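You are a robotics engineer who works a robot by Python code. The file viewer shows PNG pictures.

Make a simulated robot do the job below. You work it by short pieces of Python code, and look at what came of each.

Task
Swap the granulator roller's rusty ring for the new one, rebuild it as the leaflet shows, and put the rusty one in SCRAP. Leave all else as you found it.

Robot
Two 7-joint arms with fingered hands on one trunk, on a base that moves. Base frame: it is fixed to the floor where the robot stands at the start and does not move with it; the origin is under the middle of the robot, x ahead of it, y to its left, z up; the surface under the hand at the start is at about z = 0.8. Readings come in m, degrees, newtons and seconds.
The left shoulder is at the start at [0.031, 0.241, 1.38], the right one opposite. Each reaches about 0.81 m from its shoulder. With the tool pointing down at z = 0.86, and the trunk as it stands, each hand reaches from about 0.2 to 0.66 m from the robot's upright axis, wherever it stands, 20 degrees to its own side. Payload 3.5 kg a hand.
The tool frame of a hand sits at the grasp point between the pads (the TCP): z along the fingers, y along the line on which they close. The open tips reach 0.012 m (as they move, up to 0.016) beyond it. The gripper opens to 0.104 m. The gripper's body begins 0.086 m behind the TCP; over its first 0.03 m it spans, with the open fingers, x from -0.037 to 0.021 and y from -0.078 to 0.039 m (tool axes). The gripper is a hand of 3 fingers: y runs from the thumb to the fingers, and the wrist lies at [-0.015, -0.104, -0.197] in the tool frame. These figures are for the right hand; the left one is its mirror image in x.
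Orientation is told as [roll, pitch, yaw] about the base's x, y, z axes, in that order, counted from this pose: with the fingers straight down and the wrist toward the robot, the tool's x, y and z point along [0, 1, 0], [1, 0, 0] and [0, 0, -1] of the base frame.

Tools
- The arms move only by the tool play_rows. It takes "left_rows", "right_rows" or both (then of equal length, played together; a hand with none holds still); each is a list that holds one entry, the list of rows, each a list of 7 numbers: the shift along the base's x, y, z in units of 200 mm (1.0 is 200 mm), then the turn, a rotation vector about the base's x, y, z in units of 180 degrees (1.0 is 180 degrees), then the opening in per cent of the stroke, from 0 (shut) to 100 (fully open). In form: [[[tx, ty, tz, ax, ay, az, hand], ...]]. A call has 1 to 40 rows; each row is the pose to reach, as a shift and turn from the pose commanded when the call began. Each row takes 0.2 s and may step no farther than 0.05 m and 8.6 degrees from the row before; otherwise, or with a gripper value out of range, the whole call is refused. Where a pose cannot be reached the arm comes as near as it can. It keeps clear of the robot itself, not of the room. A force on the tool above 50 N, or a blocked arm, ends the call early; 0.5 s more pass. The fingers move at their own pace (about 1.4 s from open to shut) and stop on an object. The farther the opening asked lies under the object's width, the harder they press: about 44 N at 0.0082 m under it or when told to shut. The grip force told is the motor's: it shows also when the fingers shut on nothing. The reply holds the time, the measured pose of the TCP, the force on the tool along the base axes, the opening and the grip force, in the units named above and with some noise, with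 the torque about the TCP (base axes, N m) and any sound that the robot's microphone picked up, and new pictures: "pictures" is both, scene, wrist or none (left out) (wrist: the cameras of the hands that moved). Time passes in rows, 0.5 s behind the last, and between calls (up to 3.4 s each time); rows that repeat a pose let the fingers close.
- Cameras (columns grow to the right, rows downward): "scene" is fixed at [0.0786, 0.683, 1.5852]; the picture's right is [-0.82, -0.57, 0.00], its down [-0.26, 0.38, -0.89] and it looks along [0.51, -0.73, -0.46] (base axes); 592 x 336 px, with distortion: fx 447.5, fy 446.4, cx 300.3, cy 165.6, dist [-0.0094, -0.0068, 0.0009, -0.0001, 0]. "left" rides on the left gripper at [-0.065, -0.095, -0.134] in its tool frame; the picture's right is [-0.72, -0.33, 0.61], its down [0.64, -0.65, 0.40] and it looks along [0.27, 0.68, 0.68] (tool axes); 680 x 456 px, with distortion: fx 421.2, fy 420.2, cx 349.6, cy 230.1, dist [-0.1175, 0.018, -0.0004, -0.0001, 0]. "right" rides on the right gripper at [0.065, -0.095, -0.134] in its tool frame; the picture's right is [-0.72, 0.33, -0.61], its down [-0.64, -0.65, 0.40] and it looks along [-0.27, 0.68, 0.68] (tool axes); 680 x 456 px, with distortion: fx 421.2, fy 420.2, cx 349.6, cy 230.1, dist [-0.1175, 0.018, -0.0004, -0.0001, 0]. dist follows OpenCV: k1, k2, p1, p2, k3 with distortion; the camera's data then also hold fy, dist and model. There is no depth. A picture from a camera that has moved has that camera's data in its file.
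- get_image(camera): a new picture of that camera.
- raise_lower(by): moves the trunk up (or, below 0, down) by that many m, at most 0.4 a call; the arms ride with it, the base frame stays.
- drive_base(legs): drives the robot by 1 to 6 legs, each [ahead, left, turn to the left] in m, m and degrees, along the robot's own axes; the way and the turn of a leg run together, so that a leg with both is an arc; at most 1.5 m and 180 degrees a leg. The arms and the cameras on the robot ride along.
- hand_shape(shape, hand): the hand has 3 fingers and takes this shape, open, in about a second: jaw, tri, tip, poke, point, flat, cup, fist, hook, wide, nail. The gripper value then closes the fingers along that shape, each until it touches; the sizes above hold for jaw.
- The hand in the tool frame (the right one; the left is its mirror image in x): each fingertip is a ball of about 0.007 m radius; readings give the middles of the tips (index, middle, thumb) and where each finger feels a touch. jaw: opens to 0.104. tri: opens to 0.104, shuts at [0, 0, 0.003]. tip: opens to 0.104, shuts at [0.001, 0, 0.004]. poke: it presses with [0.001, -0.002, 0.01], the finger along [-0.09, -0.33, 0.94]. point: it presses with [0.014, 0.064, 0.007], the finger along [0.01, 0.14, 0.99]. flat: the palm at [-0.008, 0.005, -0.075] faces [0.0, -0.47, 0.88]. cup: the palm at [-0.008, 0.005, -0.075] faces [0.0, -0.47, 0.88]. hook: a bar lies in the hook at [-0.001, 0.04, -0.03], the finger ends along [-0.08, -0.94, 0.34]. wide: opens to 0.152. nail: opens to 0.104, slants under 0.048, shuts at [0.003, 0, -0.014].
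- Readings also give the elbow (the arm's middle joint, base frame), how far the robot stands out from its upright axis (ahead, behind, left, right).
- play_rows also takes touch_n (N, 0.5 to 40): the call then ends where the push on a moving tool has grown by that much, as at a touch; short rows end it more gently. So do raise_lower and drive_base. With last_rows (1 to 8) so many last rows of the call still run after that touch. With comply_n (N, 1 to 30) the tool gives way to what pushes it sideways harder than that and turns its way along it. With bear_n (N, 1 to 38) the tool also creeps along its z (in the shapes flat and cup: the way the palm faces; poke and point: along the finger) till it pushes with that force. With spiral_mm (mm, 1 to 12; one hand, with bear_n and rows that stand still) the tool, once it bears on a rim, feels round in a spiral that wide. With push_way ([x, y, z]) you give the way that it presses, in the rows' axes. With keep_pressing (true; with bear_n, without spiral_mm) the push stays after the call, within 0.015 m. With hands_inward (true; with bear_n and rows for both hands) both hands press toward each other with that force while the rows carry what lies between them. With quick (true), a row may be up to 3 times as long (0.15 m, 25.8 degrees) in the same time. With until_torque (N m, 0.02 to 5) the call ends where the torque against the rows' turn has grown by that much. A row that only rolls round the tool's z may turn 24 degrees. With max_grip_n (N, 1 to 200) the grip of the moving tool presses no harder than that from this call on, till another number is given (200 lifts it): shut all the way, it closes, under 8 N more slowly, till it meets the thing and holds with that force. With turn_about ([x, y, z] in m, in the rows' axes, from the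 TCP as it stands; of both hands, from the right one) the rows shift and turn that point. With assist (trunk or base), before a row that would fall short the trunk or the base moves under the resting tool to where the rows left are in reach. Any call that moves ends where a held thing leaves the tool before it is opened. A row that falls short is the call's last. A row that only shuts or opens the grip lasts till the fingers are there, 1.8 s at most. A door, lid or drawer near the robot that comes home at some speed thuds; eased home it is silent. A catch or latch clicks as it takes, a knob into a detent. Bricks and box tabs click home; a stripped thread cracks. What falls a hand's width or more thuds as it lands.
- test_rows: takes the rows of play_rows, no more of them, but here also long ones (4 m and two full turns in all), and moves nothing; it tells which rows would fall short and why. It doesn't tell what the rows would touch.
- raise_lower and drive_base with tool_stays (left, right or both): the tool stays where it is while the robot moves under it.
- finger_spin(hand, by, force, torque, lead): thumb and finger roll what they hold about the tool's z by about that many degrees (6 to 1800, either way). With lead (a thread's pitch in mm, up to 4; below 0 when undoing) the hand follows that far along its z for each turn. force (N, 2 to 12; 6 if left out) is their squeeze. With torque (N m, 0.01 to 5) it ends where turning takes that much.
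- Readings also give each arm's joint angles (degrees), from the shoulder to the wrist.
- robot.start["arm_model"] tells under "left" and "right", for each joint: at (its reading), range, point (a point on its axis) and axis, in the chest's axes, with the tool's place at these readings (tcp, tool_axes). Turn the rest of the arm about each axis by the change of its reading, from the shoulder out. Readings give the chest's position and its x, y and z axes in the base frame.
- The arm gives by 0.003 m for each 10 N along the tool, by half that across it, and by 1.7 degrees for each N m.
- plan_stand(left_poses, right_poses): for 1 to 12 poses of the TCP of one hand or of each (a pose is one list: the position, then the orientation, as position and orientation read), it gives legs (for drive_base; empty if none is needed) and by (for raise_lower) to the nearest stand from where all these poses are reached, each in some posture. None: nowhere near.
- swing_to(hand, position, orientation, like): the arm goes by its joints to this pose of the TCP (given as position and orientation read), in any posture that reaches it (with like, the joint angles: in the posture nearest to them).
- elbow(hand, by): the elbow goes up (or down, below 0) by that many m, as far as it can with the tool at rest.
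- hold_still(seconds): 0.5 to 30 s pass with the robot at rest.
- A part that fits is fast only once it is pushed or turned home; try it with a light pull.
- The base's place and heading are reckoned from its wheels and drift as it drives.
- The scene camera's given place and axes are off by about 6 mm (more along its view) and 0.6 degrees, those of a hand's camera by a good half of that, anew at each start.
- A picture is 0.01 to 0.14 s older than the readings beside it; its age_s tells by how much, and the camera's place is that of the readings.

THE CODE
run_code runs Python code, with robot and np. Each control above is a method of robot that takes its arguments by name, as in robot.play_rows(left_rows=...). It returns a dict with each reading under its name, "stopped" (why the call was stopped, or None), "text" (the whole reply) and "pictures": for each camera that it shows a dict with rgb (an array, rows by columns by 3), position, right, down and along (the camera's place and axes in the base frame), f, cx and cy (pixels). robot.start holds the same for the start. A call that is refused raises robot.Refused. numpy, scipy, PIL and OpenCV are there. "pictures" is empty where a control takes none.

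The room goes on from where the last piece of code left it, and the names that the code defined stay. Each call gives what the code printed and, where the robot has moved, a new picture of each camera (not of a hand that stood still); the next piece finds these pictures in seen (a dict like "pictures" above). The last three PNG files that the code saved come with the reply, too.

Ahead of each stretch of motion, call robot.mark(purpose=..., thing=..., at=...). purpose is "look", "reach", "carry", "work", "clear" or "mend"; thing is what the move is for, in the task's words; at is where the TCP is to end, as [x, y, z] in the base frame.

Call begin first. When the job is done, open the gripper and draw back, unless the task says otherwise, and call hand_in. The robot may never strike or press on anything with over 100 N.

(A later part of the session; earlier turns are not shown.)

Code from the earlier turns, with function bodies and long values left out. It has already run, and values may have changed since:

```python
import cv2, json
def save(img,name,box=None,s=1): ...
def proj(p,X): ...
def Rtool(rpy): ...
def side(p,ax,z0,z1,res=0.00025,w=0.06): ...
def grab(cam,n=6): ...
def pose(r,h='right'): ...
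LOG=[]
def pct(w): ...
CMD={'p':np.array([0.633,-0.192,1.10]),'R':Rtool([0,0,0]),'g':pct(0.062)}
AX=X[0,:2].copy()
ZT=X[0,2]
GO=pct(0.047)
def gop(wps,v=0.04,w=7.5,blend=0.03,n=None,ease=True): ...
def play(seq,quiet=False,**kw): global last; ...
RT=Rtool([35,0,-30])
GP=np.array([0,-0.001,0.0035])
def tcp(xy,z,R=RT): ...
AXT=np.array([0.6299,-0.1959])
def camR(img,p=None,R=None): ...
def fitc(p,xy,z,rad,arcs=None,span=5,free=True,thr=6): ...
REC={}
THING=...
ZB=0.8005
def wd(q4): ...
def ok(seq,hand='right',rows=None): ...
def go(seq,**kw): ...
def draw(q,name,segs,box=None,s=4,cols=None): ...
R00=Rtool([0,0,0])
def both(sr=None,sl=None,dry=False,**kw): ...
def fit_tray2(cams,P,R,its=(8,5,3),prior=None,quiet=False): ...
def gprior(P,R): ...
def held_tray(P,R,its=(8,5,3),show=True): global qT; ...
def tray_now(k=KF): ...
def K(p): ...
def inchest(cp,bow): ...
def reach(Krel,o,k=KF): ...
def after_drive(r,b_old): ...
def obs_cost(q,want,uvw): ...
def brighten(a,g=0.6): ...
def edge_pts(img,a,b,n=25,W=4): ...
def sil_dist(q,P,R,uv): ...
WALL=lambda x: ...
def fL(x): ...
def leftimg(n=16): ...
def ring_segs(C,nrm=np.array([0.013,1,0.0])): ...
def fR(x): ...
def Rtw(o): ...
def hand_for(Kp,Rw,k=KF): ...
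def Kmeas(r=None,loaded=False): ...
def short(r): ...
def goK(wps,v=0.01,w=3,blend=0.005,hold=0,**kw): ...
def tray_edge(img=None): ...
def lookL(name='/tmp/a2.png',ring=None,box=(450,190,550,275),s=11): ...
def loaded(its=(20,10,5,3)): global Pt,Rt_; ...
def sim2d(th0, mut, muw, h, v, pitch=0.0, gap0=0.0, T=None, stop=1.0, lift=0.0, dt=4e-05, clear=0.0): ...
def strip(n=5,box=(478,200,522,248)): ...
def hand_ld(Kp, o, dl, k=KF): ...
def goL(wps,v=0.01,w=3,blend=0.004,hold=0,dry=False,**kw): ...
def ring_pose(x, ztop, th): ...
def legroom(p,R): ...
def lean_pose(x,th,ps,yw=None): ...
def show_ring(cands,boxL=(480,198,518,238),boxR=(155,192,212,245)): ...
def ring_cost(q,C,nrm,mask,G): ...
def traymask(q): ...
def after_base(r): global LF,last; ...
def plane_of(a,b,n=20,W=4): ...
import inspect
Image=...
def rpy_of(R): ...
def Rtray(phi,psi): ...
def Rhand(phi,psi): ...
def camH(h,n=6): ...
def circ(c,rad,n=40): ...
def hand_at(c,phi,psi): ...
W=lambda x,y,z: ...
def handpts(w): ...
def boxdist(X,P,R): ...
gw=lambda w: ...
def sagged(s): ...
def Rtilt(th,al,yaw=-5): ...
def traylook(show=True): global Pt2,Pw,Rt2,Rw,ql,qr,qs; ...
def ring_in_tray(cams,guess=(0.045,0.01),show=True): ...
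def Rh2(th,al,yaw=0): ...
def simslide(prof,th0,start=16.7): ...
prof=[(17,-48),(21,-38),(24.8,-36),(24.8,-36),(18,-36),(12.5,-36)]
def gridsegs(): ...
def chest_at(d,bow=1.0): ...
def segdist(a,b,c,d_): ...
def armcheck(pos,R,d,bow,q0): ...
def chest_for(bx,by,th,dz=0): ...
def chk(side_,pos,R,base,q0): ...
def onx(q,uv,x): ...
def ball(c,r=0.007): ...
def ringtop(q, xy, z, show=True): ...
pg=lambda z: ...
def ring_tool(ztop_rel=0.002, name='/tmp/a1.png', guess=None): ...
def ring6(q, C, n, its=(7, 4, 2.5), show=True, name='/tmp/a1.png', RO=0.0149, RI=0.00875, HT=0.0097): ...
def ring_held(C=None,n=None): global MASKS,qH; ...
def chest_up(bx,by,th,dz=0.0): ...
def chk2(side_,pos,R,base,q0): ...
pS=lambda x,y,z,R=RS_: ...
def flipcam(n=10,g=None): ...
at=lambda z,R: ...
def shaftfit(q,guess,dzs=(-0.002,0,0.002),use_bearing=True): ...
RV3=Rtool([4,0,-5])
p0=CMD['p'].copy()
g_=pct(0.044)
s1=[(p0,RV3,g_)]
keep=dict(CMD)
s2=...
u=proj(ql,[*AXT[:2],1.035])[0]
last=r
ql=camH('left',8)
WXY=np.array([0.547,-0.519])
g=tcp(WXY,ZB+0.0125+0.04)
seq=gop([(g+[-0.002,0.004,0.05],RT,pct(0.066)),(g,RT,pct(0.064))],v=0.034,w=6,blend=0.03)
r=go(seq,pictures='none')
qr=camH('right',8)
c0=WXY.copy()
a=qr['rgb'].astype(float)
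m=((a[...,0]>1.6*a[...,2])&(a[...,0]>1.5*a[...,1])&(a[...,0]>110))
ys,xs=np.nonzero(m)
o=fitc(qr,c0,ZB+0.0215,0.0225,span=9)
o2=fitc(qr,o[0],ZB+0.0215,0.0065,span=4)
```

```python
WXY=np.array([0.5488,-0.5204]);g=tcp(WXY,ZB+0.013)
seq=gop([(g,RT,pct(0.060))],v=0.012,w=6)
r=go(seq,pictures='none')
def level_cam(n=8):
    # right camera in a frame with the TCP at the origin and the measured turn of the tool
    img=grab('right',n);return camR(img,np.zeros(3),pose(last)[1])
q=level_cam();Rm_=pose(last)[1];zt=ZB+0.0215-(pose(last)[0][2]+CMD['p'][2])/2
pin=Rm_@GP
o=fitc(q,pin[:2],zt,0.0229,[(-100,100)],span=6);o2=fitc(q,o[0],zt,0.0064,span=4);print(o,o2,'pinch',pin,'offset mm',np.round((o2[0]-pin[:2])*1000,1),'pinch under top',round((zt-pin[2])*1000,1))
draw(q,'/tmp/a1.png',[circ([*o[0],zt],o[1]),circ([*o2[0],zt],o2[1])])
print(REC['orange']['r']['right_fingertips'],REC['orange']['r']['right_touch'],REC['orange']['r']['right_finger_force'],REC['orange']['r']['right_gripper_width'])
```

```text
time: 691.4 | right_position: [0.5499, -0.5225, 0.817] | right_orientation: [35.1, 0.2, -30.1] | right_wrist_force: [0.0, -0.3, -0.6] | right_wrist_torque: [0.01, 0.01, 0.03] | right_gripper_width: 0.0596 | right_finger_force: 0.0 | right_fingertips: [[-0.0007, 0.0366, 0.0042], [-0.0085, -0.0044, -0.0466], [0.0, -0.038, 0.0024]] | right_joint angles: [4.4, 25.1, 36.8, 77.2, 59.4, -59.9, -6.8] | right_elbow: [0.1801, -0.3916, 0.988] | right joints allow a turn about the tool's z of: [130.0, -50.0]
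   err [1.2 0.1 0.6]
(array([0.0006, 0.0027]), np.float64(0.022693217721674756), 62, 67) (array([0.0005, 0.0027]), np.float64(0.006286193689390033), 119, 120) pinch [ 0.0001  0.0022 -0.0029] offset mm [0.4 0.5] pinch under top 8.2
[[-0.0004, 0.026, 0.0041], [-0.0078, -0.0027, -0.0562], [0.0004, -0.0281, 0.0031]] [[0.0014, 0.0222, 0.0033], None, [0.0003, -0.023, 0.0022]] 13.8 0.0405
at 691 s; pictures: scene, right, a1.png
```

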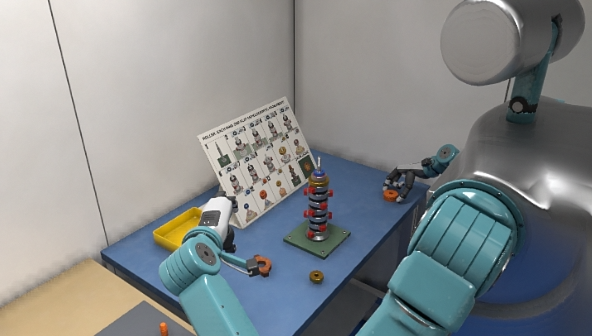

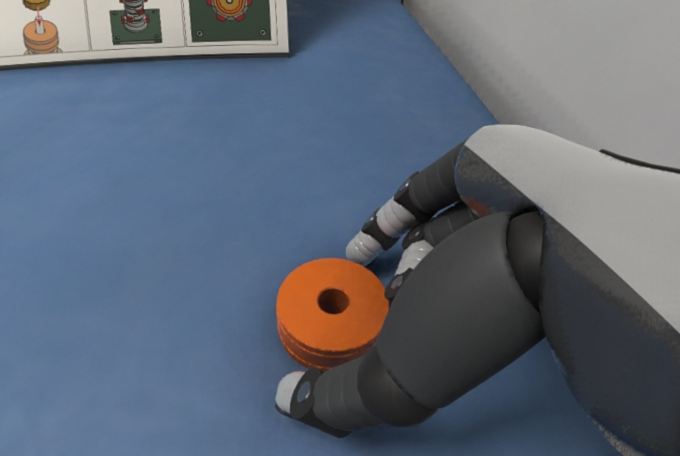

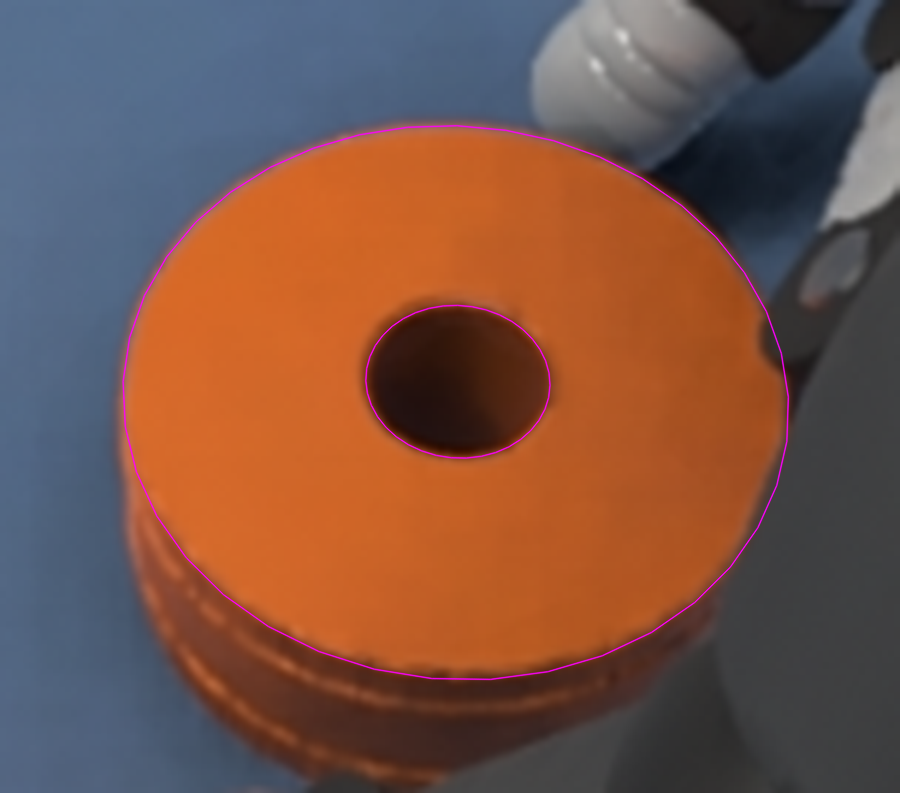

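```python
p=CMD['p']+[0.0003,0.0005,-0.0005]
r=play([(p,RT,0.0)]*4,max_grip_n=12,pictures='none')
q=level_cam();Rm_=pose(last)[1];zt=ZB+0.0215-(pose(last)[0][2]+CMD['p'][2])/2;pin=Rm_@GP
o=fitc(q,pin[:2],zt,0.0229,[(-170,-50),(0,110)],span=6);o2=fitc(q,o[0],zt,0.0064,span=4);print(o,o2,'offset mm',np.round((o2[0]-pin[:2])*1000,1),'pinch under top',round((zt-pin[2])*1000,1))
WH0=q['rgb'].copy();WTOP=Rm_.T@np.r_[o2[0],zt];WAX=Rm_.T@np.array([0,0,1.])
draw(q,'/tmp/a1.png',[circ([*o[0],zt],o[1]),circ([*o2[0],zt],o2[1])])
```

```text
time: 693.3 | right_position: [0.5495, -0.5219, 0.8153] | right_orientation: [35.0, -0.1, -30.1] | right_wrist_force: [0.2, 0.3, 0.8] | right_mean force: [0.08, 0.0, -0.09] | right_wrist_torque: [0.02, -0.04, -0.01] | right_gripper_width: 0.0381 | right_finger_force: 11.6 | right_fingertips: [[-0.0003, 0.0253, 0.0039], [-0.0096, -0.0036, -0.054], [-0.0002, -0.029, 0.0023]] | right_touch: [[-0.0002, 0.0214, 0.0035], -, [0.0006, -0.0242, 0.0028]] | right_joint angles: [4.5, 25.1, 36.7, 77.0, 59.3, -59.7, -6.8] | right_elbow: [0.1844, -0.3939, 0.9864] | right joints allow a turn about the tool's z of: [130.0, -50.0]
   err [ 0.5  0.2 -0.6]
(array([-0.0027,  0.0031]), np.float64(0.022656034647802692), 48, 77) (array([-0.0028,  0.0032]), np.float64(0.006306422497684768), 103, 120) offset mm [-3.  1.] pinch under top 9.3
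at 693 s; pictures: scene, right, a1.png
```

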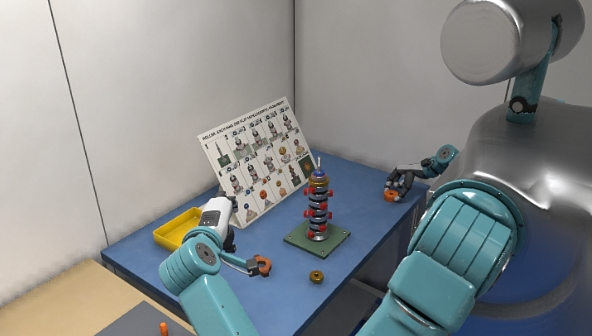

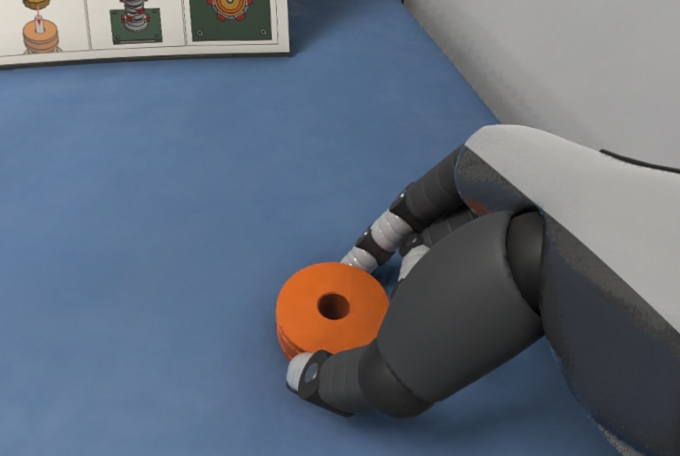

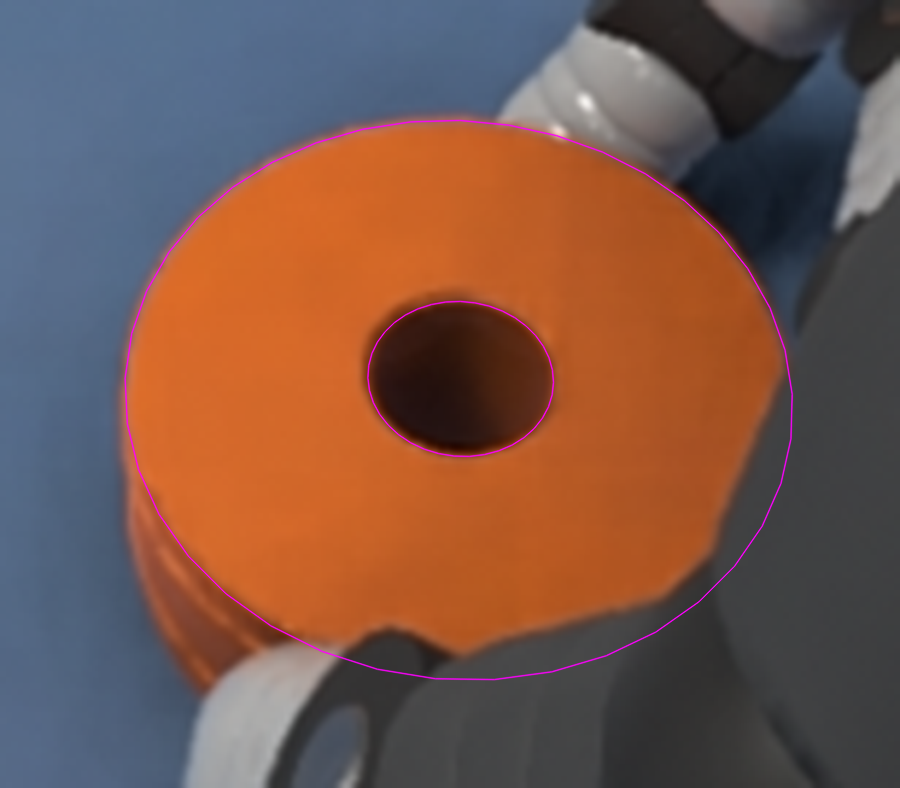

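```python
AXN=np.array([0.6288,-0.2015])
WOFF=np.array([-0.0012,0.0005])   # wheel axis from the pinch point
p=CMD['p'].copy();g=tcp(AXN-WOFF,ZT+0.010+0.014);d=p-g;d[2]=0;d/=np.linalg.norm(d)
seq=gop([(p+[0.004,0.0,0.06],None,0),(g+d*0.085+[0,0,0.008],RT,0),(g+[0,0,0.002],None,0)],blend=[0.035,0.04],v=0.034)+[(g,RT,0)]
print(len(seq),[(round(float(np.linalg.norm(p[:2]-AXN)),3),round(float(p[2]),3)) for p,R,g_ in seq[-8:]])
robot.mark(purpose='carry',thing=THING['orange'],at=tcp(AXN,1.033).tolist())
r=go(seq,pictures='none')
q=level_cam();M_=Image.new('RGB',(1500,750));M_.paste(Image.fromarray(WH0).crop((260,245,410,395)).resize((750,750),Image.LANCZOS),(0,0));M_.paste(Image.fromarray(q['rgb']).crop((260,245,410,395)).resize((750,750),Image.LANCZOS),(750,0));M_.save('/tmp/a1.png')
ql=camH('left',12)
Image.fromarray(side(ql,AXN,1.0,1.12,0.00015,0.05)).save('/tmp/a2.png')
```

```text
17 [(0.15, 1.04), (0.126, 1.062), (0.1, 1.083), (0.069, 1.094), (0.035, 1.094), (0.011, 1.092), (0.003, 1.092), (0.003, 1.09)]
time: 697.1 | right_position: [0.6309, -0.2052, 1.0886] | right_orientation: [35.0, 0.0, -30.2] | right_wrist_force: [0.2, 0.1, -0.6] | right_wrist_torque: [0.0, 0.0, 0.02] | right_gripper_width: 0.0386 | right_finger_force: 12.6 | right_fingertips: [[-0.0003, 0.0253, 0.0039], [-0.0086, -0.0028, -0.0583], [0.0004, -0.0297, 0.0026]] | right_touch: [[-0.0005, 0.0208, 0.0043], -, [-0.0004, -0.0236, 0.003]] | right_joint angles: [34.5, 14.5, -7.1, 126.8, 17.1, -103.4, 60.6] | right_elbow: [0.3333, -0.3246, 1.0114] | right joints allow a turn about the tool's z of: [20.0, -240.0]
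   err [ 1. -1. -1.]
at 697 s; pictures: scene, right, a1.png, a2.png
```

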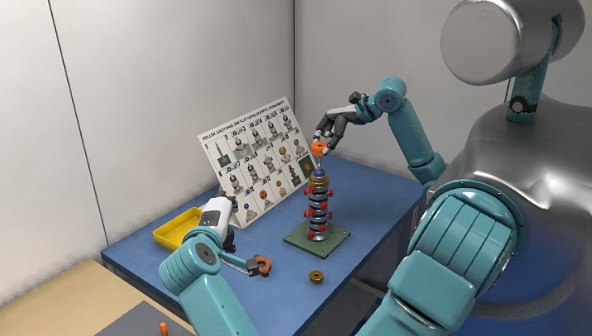

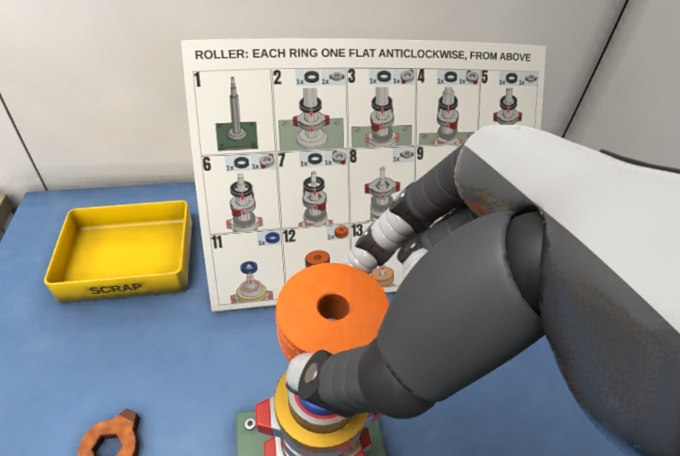

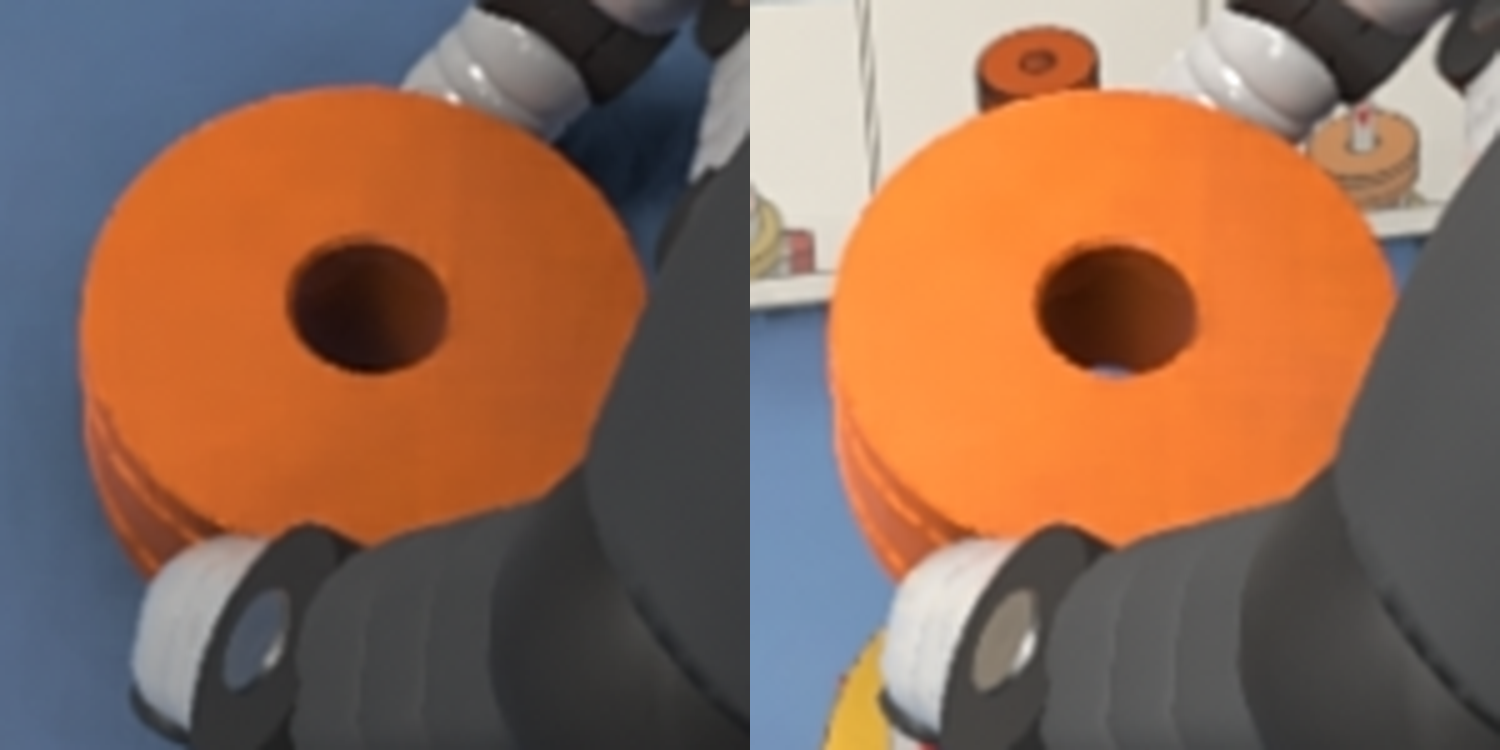

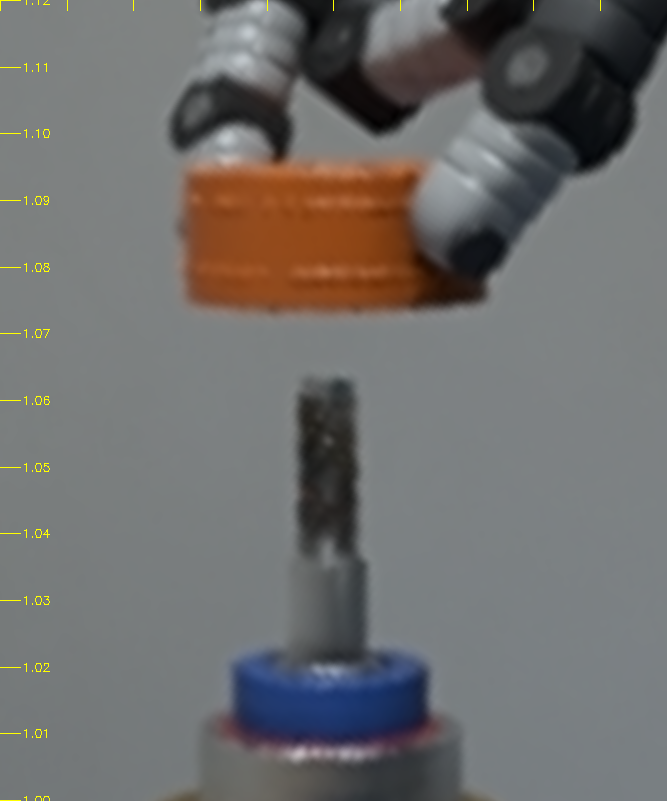

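```python
def side_edges(ql,ax,z0,z1,half,res=0.0001,key=None):
    im=side(ql,ax,z0,z1,res,0.05).astype(float)[:, :, :];pr=im[3:-3].mean(0) if key is None else key(im[3:-3].mean(0))
    g=np.linalg.norm(np.gradient(cv2.GaussianBlur(np.atleast_2d(pr.T).T.reshape(len(pr),-1),(1,0),sigmaX=0,sigmaY=4),axis=0),axis=1);x=(np.arange(len(g))*res-0.05)
    out=[]
    for s in (-1,1):
        m=np.abs(x-s*half)<0.0035;w=np.clip(g[m]-0.6*g[m].max(),0,None);out.append((w*x[m]).sum()/w.sum())
    return np.round(np.mean(out)*1000,2),np.round((out[1]-out[0])*1000,2)
v=np.r_[AXN-ql['position'][:2]];v/=np.linalg.norm(v);EXL=np.array([v[1],-v[0]]);print('left picture right =',np.round(EXL,3))
print('thread',side_edges(ql,AXN,1.045,1.060,0.0047),'seat',side_edges(ql,AXN,1.024,1.034,0.006),'wheel',side_edges(ql,AXN,1.0745,1.0775,0.023))
q=level_cam(10);pm,Rm_=pose(last);ztcp=pm[2]
zt=1.0955-ztcp
o2=fitc(q,(Rm_@WTOP)[:2],zt,0.0064,span=4);o=fitc(q,o2[0],zt,0.0229,[(-170,-60),(0,110)],span=4);print('wheel',np.round(o2[0]*1000,2),np.round(o[0]*1000,2),o[1:])
c0=AXN-pm[:2];print('expected shaft',np.round(c0*1000,2))
segs=[circ([*o2[0],zt],0.0064)]
for nm,z,rad,arcs in (('washer',0.9985,0.029,[(45,215)]),('bearing',1.010,0.020,[(100,200)]),('blue',1.011,0.015,[(135,200)])):
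    oo=fitc(q,c0,z-ztcp,rad,arcs,span=5,free=(nm=='washer'));print(nm,np.round(oo[0]*1000,2),round(oo[1]*1000,2),oo[2:]);segs.append(circ([*oo[0],z-ztcp],oo[1]))
draw(q,'/tmp/a1.png',segs+[np.array([[*o2[0],zt],[*o2[0],0.99-ztcp]])],box=(240,280,410,456),s=5)
print('camera',np.round(q['position']*1000,1))
```

```text
left picture right = [-0.943 -0.334]
thread (np.float64(-0.93), np.float64(8.55)) seat (np.float64(-0.14), np.float64(10.15)) wheel (np.float64(0.45), np.float64(44.8))
wheel [-3.3   3.46] [-3.38  3.36] (np.float64(0.02254817530860508), 44, 74)
expected shaft [-2.1  3.7]
washer [-6.08  7.19] 26.56 (24, 57)
bearing [-0.46  3.05] 20.0 (33, 33)
blue [-2.75  3.7 ] 15.0 (22, 22)
camera [-94.4  27.6 146.5]
at 697 s; pictures: a1.png
```

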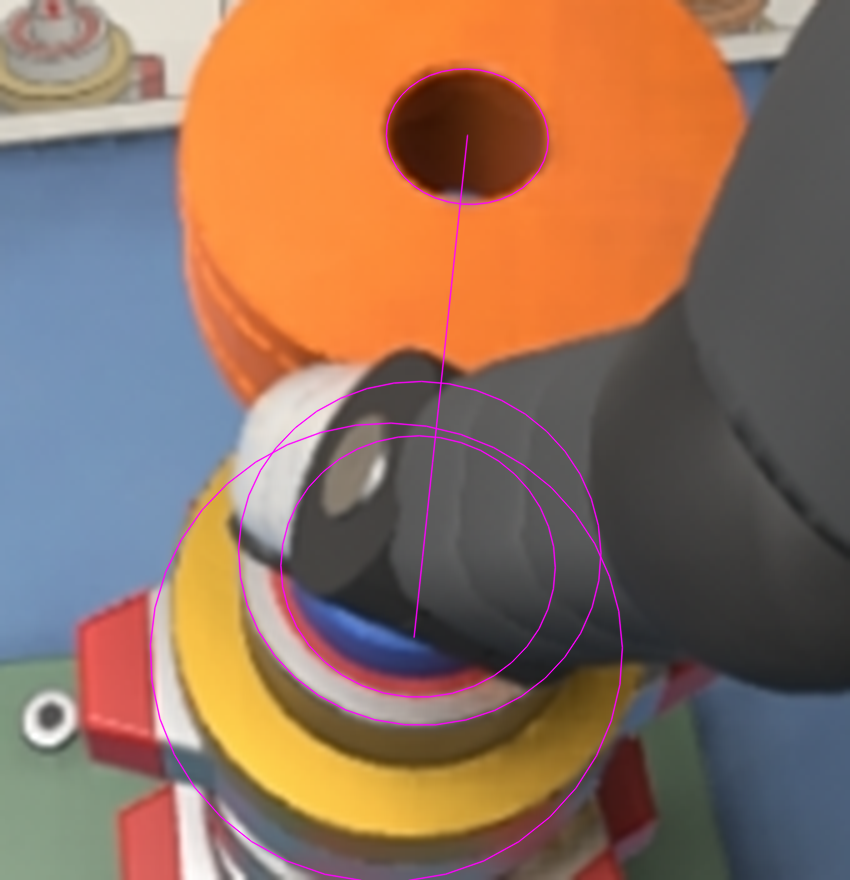

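```python
p0=CMD['p'].copy()+[0.0015+0.0004,-0.0004,0]
zs=[0.004,0.008,0.011,0.014,0.018,0.023,0.028,0.0325]
r=go([(p0-[0,0,z],RT,0.0) for z in zs],touch_n=4,pictures='none')
q=level_cam(10);pm,Rm_=pose(last);ql=camH('left',12)
Image.fromarray(side(ql,AXN,1.0,1.10,0.00015,0.05)).save('/tmp/a2.png')
zt=(Rm_@WTOP)[2]-0.002
o2=fitc(q,(Rm_@WTOP)[:2]+[0.0012,0],zt,0.0064,span=3);o=fitc(q,o2[0],zt,0.0229,[(-170,-60),(0,110)],span=4);print('wheel',np.round(o2[0]*1000,2),np.round(o[0]*1000,2),o[1:])
ot=fitc(q,o2[0],zt,0.004,span=4);print('tip',np.round(ot[0]*1000,2),ot[1:])
draw(q,'/tmp/a1.png',[circ([*o2[0],zt],o2[1]),circ([*ot[0],zt],ot[1])])
print('seat',side_edges(ql,AXN,1.024,1.034,0.006),'wheel',side_edges(ql,AXN,1.042,1.045,0.023))
```

```text
time: 699.2 | right_position: [0.6336, -0.2043, 1.0568] | right_orientation: [35.0, -0.1, -30.1] | right_wrist_force: [0.1, 0.1, -0.7] | right_wrist_torque: [0.03, -0.02, 0.0] | right_gripper_width: 0.0384 | right_finger_force: 12.3 | right_fingertips: [[-0.0003, 0.0253, 0.0039], [-0.0086, -0.0028, -0.0583], [-0.0008, -0.0284, 0.0029]] | right_touch: [[0.0005, 0.0215, 0.0032], -, [-0.0005, -0.0245, 0.0034]] | right_joint angles: [29.0, 14.7, -7.3, 125.7, 15.6, -96.9, 59.8] | right_elbow: [0.3086, -0.325, 0.9964] | right joints allow a turn about the tool's z of: [20.0, -240.0]
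   err [ 1.8  0.3 -0.3]
wheel [-2.17  2.84] [-2.04  2.58] (np.float64(0.02296448386919585), 42, 74)
tip [-1.16  3.84] (np.float64(0.004036785043554997), 118, 120)
seat (np.float64(-0.85), np.float64(11.42)) wheel (np.float64(-0.48), np.float64(45.2))
at 699 s; pictures: scene, right, a2.png, a1.png
```

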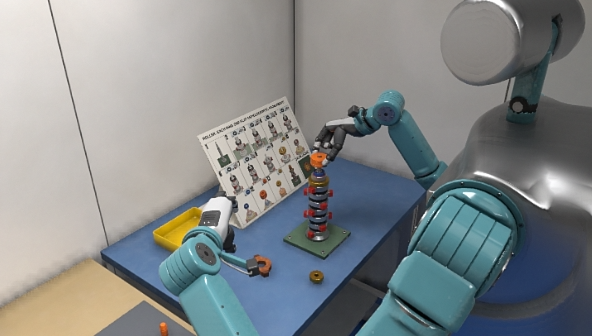

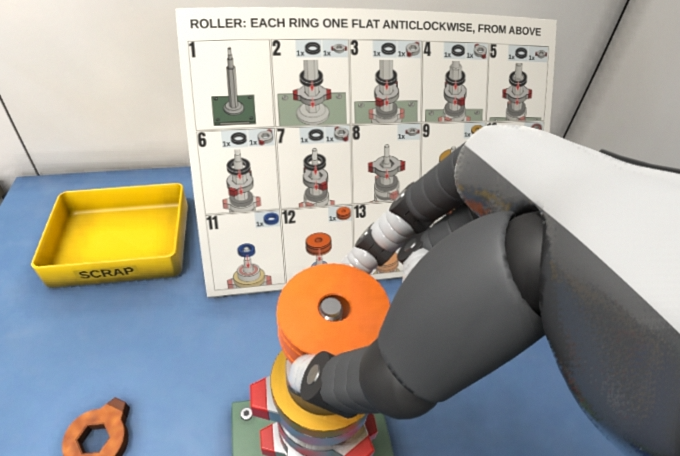

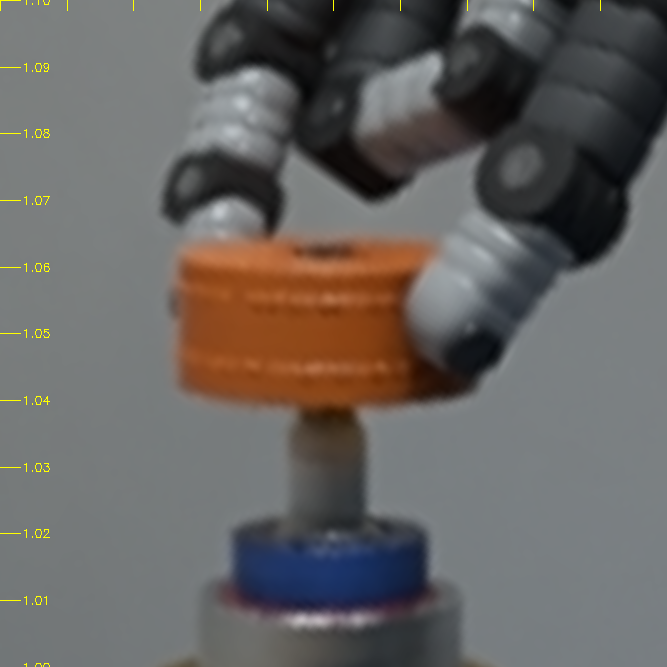

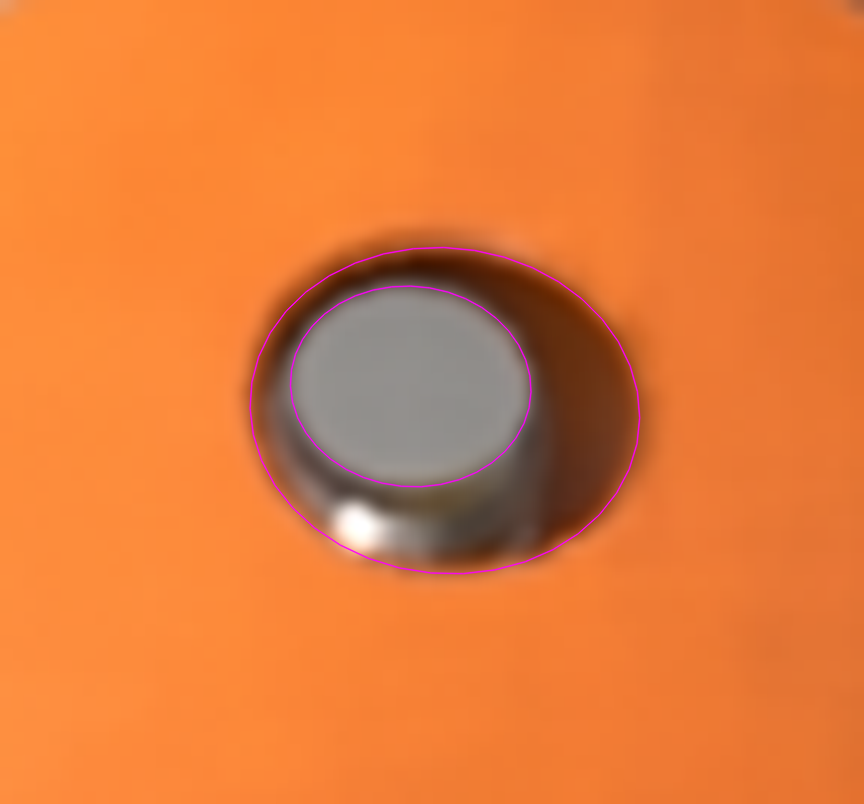

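```python
p0=CMD['p'].copy()+[0.0,0.0012,0]
zs=[0.001,0.003,0.005,0.007,0.010,0.013,0.016,0.0185,0.0205,0.0225,0.0245]
r=go([(p0-[0,0,z],RT,0.0) for z in zs],touch_n=5,pictures='none')
ql=camH('left',12)
Image.fromarray(side(ql,AXN,1.0,1.10,0.00015,0.05)).save('/tmp/a2.png')
q=level_cam(6);save(q['rgb'],'/tmp/a1.png',box=(250,230,420,400),s=4.5)
```

```text
time: 702.1 | right_position: [0.6323, -0.2037, 1.036] | right_orientation: [35.0, 0.0, -30.1] | right_wrist_force: [-3.2, -1.2, 0.9] | right_wrist_torque: [0.03, 0.02, 0.0] | right_gripper_width: 0.0383 | right_finger_force: 12.3 | right_fingertips: [[-0.0003, 0.0253, 0.0039], [-0.0086, -0.0028, -0.0583], [0.0003, -0.0289, 0.0028]] | right_touch: [[0.0008, 0.021, 0.0043], -, [0.0007, -0.0239, 0.0034]] | right_joint angles: [25.8, 14.6, -7.7, 124.9, 14.4, -93.0, 59.4] | right_elbow: [0.2948, -0.3257, 0.9896] | right joints allow a turn about the tool's z of: [30.0, -240.0] | stopped in row 11 (right hand): the force on the tool changed by as much as was asked; the commanded pose now lies on the row's line, as far along as the tool got
STOPPED at [ 0.6318 -0.2034  1.036 ] off line 0.0006
at 702 s; pictures: scene, right, a2.png, a1.png
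```

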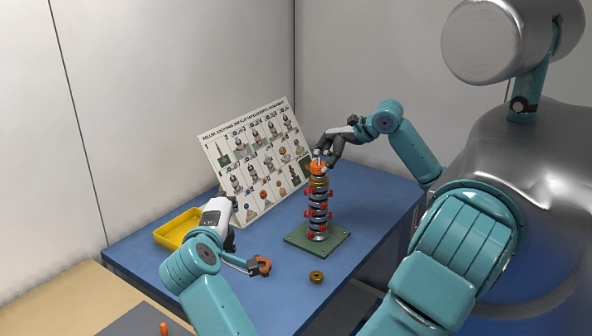

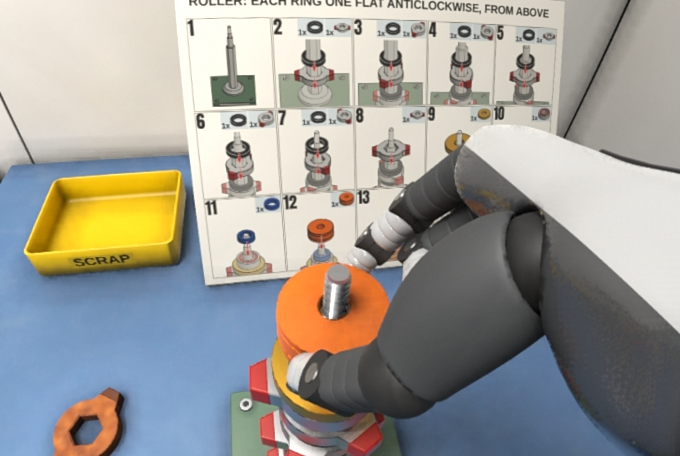

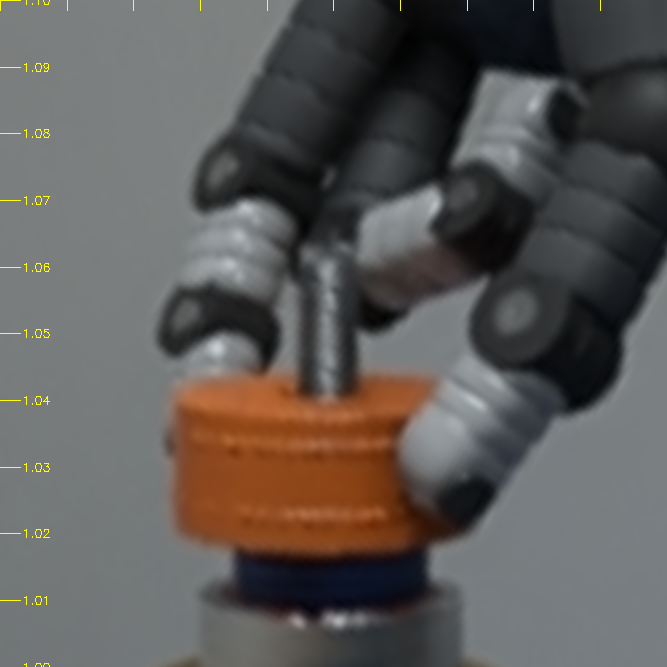

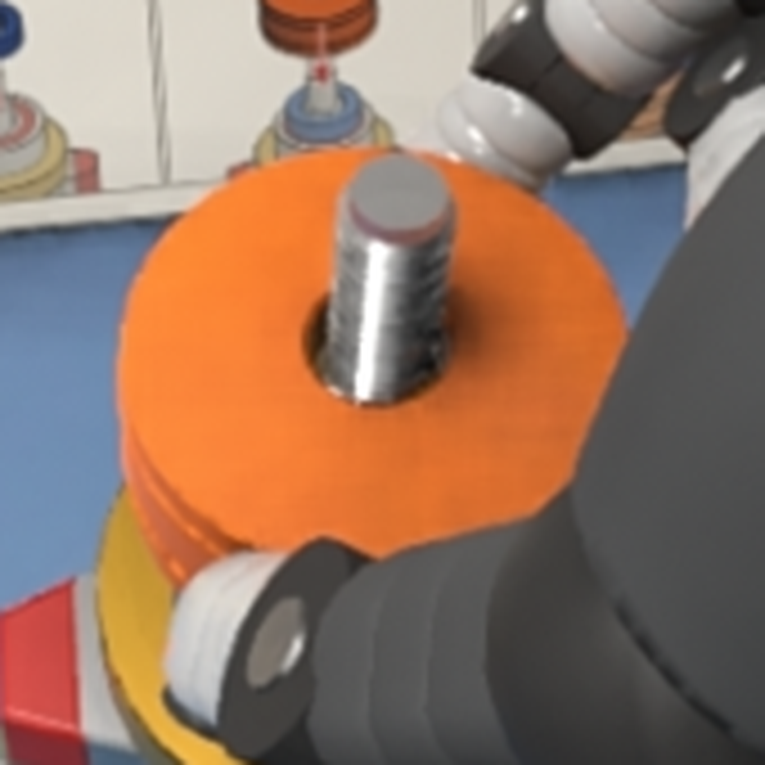

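```python
for L in LOG:
    if 'right_position' in L and L['time']<150:
        print(L['time'],L['right_position'],L['right_orientation'],'w',L['right_gripper_width'],'F',L['right_finger_force'],L.get('right_mean force',L['right_wrist_force']),'T',L['right_wrist_torque'],[int(x) for x in L['right_joint angles']],(L['stopped'] or '')[:70],L.get('sound',''))
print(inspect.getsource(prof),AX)
```

```text
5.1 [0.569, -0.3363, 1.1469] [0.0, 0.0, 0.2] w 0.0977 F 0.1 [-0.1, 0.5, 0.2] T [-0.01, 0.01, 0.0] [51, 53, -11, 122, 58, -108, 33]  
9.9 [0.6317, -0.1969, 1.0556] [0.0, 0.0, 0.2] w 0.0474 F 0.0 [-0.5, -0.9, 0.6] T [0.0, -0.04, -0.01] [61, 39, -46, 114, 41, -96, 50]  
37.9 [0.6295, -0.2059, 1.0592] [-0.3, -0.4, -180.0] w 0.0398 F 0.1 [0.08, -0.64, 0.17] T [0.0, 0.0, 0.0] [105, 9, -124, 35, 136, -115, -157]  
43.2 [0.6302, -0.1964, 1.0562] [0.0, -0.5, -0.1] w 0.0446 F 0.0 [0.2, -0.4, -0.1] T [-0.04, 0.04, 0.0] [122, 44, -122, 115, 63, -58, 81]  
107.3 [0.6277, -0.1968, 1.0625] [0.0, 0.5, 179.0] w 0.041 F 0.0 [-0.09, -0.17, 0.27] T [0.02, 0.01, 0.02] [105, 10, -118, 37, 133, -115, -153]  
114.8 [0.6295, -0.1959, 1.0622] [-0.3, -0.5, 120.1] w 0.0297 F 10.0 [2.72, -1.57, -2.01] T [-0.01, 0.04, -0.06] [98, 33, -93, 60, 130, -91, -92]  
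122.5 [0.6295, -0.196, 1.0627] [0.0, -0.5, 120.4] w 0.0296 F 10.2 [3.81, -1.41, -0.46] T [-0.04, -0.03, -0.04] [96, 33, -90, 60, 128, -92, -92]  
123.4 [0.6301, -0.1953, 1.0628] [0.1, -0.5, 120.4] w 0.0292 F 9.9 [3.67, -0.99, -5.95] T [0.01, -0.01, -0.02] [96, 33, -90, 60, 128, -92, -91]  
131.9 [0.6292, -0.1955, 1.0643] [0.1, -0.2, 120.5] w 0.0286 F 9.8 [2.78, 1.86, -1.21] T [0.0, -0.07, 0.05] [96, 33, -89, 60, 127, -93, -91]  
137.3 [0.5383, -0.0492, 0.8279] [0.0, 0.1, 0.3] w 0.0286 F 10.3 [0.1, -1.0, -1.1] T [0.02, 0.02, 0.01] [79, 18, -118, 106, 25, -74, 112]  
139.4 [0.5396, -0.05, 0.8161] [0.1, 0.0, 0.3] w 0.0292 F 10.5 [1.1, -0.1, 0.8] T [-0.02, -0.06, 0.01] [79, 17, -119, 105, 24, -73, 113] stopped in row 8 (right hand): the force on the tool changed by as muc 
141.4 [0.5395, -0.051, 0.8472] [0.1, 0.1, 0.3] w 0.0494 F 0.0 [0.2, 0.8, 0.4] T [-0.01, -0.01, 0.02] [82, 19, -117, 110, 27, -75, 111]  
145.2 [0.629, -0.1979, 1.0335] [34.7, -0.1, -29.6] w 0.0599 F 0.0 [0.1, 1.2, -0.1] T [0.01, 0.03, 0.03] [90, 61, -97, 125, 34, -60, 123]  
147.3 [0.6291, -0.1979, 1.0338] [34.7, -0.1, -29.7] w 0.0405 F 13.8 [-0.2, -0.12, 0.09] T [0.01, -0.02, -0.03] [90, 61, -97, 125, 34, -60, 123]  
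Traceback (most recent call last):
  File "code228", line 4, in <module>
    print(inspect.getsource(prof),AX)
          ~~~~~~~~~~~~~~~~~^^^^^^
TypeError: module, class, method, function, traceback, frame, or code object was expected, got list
at 702 s; pictures: none, as the robot has not moved
```

```python
def prof(n):
    s=np.ones(n);s[0]=0.45;s[-1]=0.45;s[1]=0.9;s[-2]=0.9;return np.cumsum(s)/s.sum()
NXY=np.array([0.538,-0.0545])
p0=CMD['p'].copy()+[-0.0005,0,0.0005]
robot.mark(purpose='clear',thing=THING['orange'],at=(p0-RT[:,2]*0.06).tolist())
s1=[(CMD['p'].copy(),RT,pct(0.06))]
keep=dict(CMD);CMD['p'],CMD['R'],CMD['g']=s1[-1]
g=tcp(NXY,0.8125+0.04,R00)
s2=gop([(p0-RT[:,2]*0.06,RT,pct(0.06)),(np.array([0.565,-0.12,1.085]),Rtool([15,0,-12]),pct(0.055)),(g+[0.002,-0.006,0.09],Rtool([3,0,-2]),pct(0.052)),(g,R00,pct(0.05))],v=0.034,w=6,blend=0.03);CMD.update(keep)
def rollerdist(X):
    rr=np.linalg.norm(X[:,:2]-AXN,axis=1);z=X[:,2];d=[]
    for R_,zt_ in ((0.046,0.985),(0.03,1.002),(0.023,1.041),(0.005,1.063)):
        d.append(np.hypot(np.maximum(rr-R_,0),np.maximum(z-zt_,0)))
    return np.min(d)
print(len(s2),[int(1000*rollerdist(p+handpts(g_*0.00104)@R.T)) for p,R,g_ in s2])
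if ok(s1+s2):
    r=play(s1,quiet=True,pictures='none')
    ql=camH('left',12);Image.fromarray(side(ql,AXN,1.0,1.10,0.00015,0.05)).save('/tmp/a2.png')
    robot.mark(purpose='reach',thing='nut',at=tcp(NXY,0.8125,R00).tolist())
    r=play(s2,pictures='none')
    qr=camH('right',8)
    o=fitc(qr,NXY,0.817,0.0052,span=9);o=fitc(qr,o[0],0.817,o[1],span=3);print(o)
    draw(qr,'/tmp/a1.png',[circ([*o[0],0.817],o[1]),circ([*o[0],0.817],0.0172)])
```

```text
15 [3, 12, 22, 10, 7, 31, 45, 43, 40, 53, 50, 56, 60, 63, 64]
   err [0.8 0.5 1.3]
time: 707.0 | right_position: [0.5397, -0.053, 0.8564] | right_orientation: [0.0, 0.0, -0.1] | right_wrist_force: [0.0, -0.1, -0.7] | right_wrist_torque: [-0.02, -0.04, 0.05] | right_gripper_width: 0.0498 | right_finger_force: 0.0 | right_fingertips: [[-0.0008, 0.0326, 0.0044], [-0.0094, -0.0028, -0.0482], [0.0001, -0.0337, 0.0029]] | right_joint angles: [39.7, 19.6, -69.0, 109.4, 4.6, -90.2, 69.9] | right_elbow: [0.3413, -0.3316, 1.0152] | right joints allow a turn about the tool's z of: [40.0, -230.0]
   err [0.7 1.5 0.4]
(array([ 0.539 , -0.0543]), np.float64(0.005512533141934217), 109, 120)
at 707 s; pictures: scene, right, a2.png, a1.png
```

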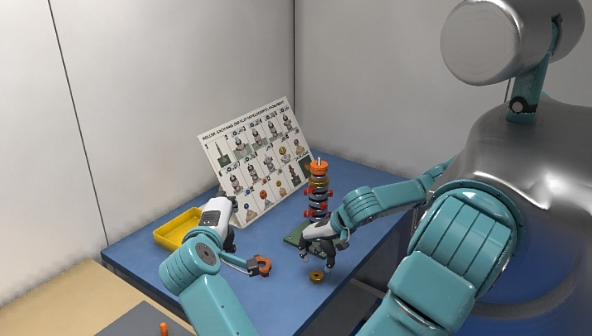

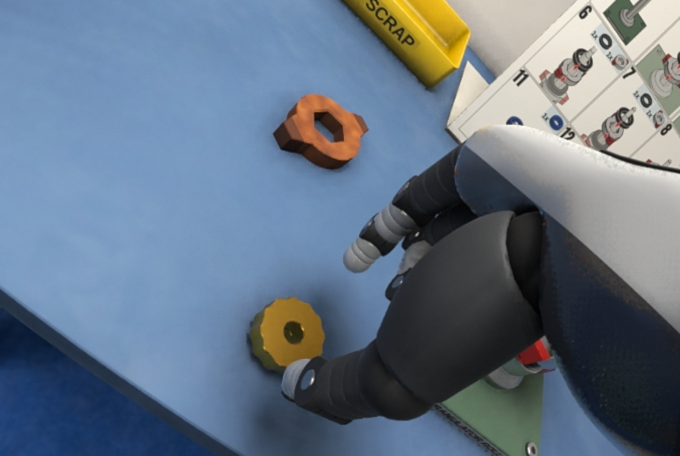

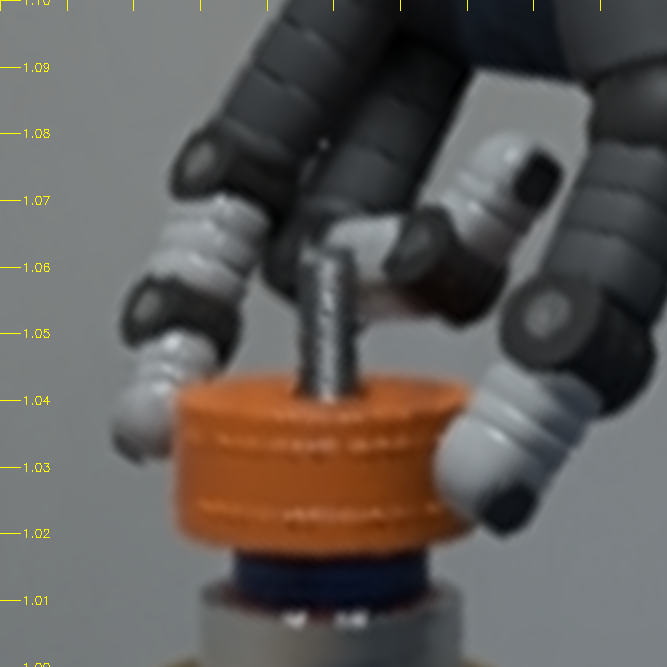

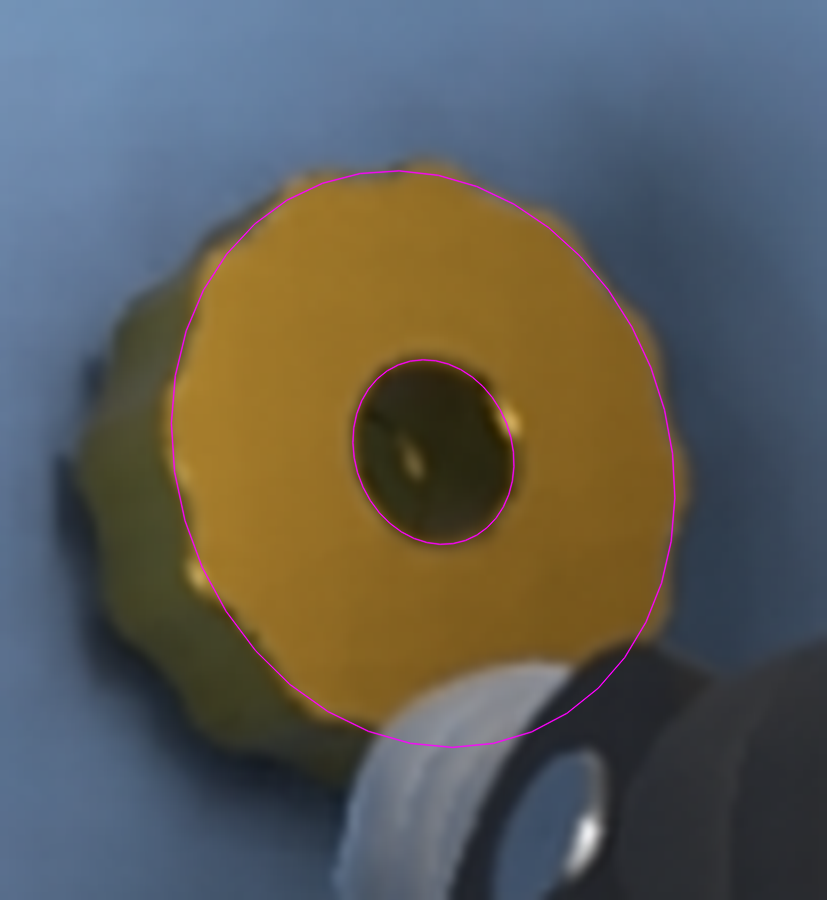

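```python
NXY=np.array([0.539,-0.0545]);g=tcp(NXY,0.8118,R00)
r=go(gop([(g,R00,pct(0.048))],v=0.012),pictures='none')
def nut_rel(zt=None,show=True,guess=None):
    q=level_cam(8);pm,Rm_=pose(last)
    if zt is None: zt=0.817-(pm[2]+CMD['p'][2])/2
    pin=Rm_@GP
    o=fitc(q,pin[:2] if guess is None else guess,zt,0.0055,span=7);o=fitc(q,o[0],zt,o[1],span=3)
    print('hole',np.round(o[0]*1000,2),round(o[1]*1000,2),o[2:],'from pinch',np.round((o[0]-pin[:2])*1000,1),'pinch under top',round((zt-pin[2])*1000,1))
    if show: draw(q,'/tmp/a1.png',[circ([*o[0],zt],o[1]),circ([*o[0],zt],0.0172)])
    return o[0],zt,q
c,zt,q=nut_rel()
```

```text
time: 708.5 | right_position: [0.5408, -0.0539, 0.8158] | right_orientation: [0.0, 0.0, -0.1] | right_wrist_force: [0.4, 0.4, 0.3] | right_wrist_torque: [0.03, -0.03, 0.02] | right_gripper_width: 0.0486 | right_finger_force: 0.0 | right_fingertips: [[-0.0001, 0.031, 0.0043], [-0.0094, -0.0028, -0.0482], [0.0006, -0.0318, 0.004]] | right_joint angles: [37.7, 19.4, -71.3, 103.2, 1.9, -83.3, 71.9] | right_elbow: [0.3315, -0.3247, 1.0135] | right joints allow a turn about the tool's z of: [60.0, -220.0]
   err [0.8 0.6 0.5]
hole [-1.6  -1.35] 5.39 (113, 120) from pinch [-0.6 -1.3] pinch under top 4.9
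at 709 s; pictures: scene, right, a1.png
```

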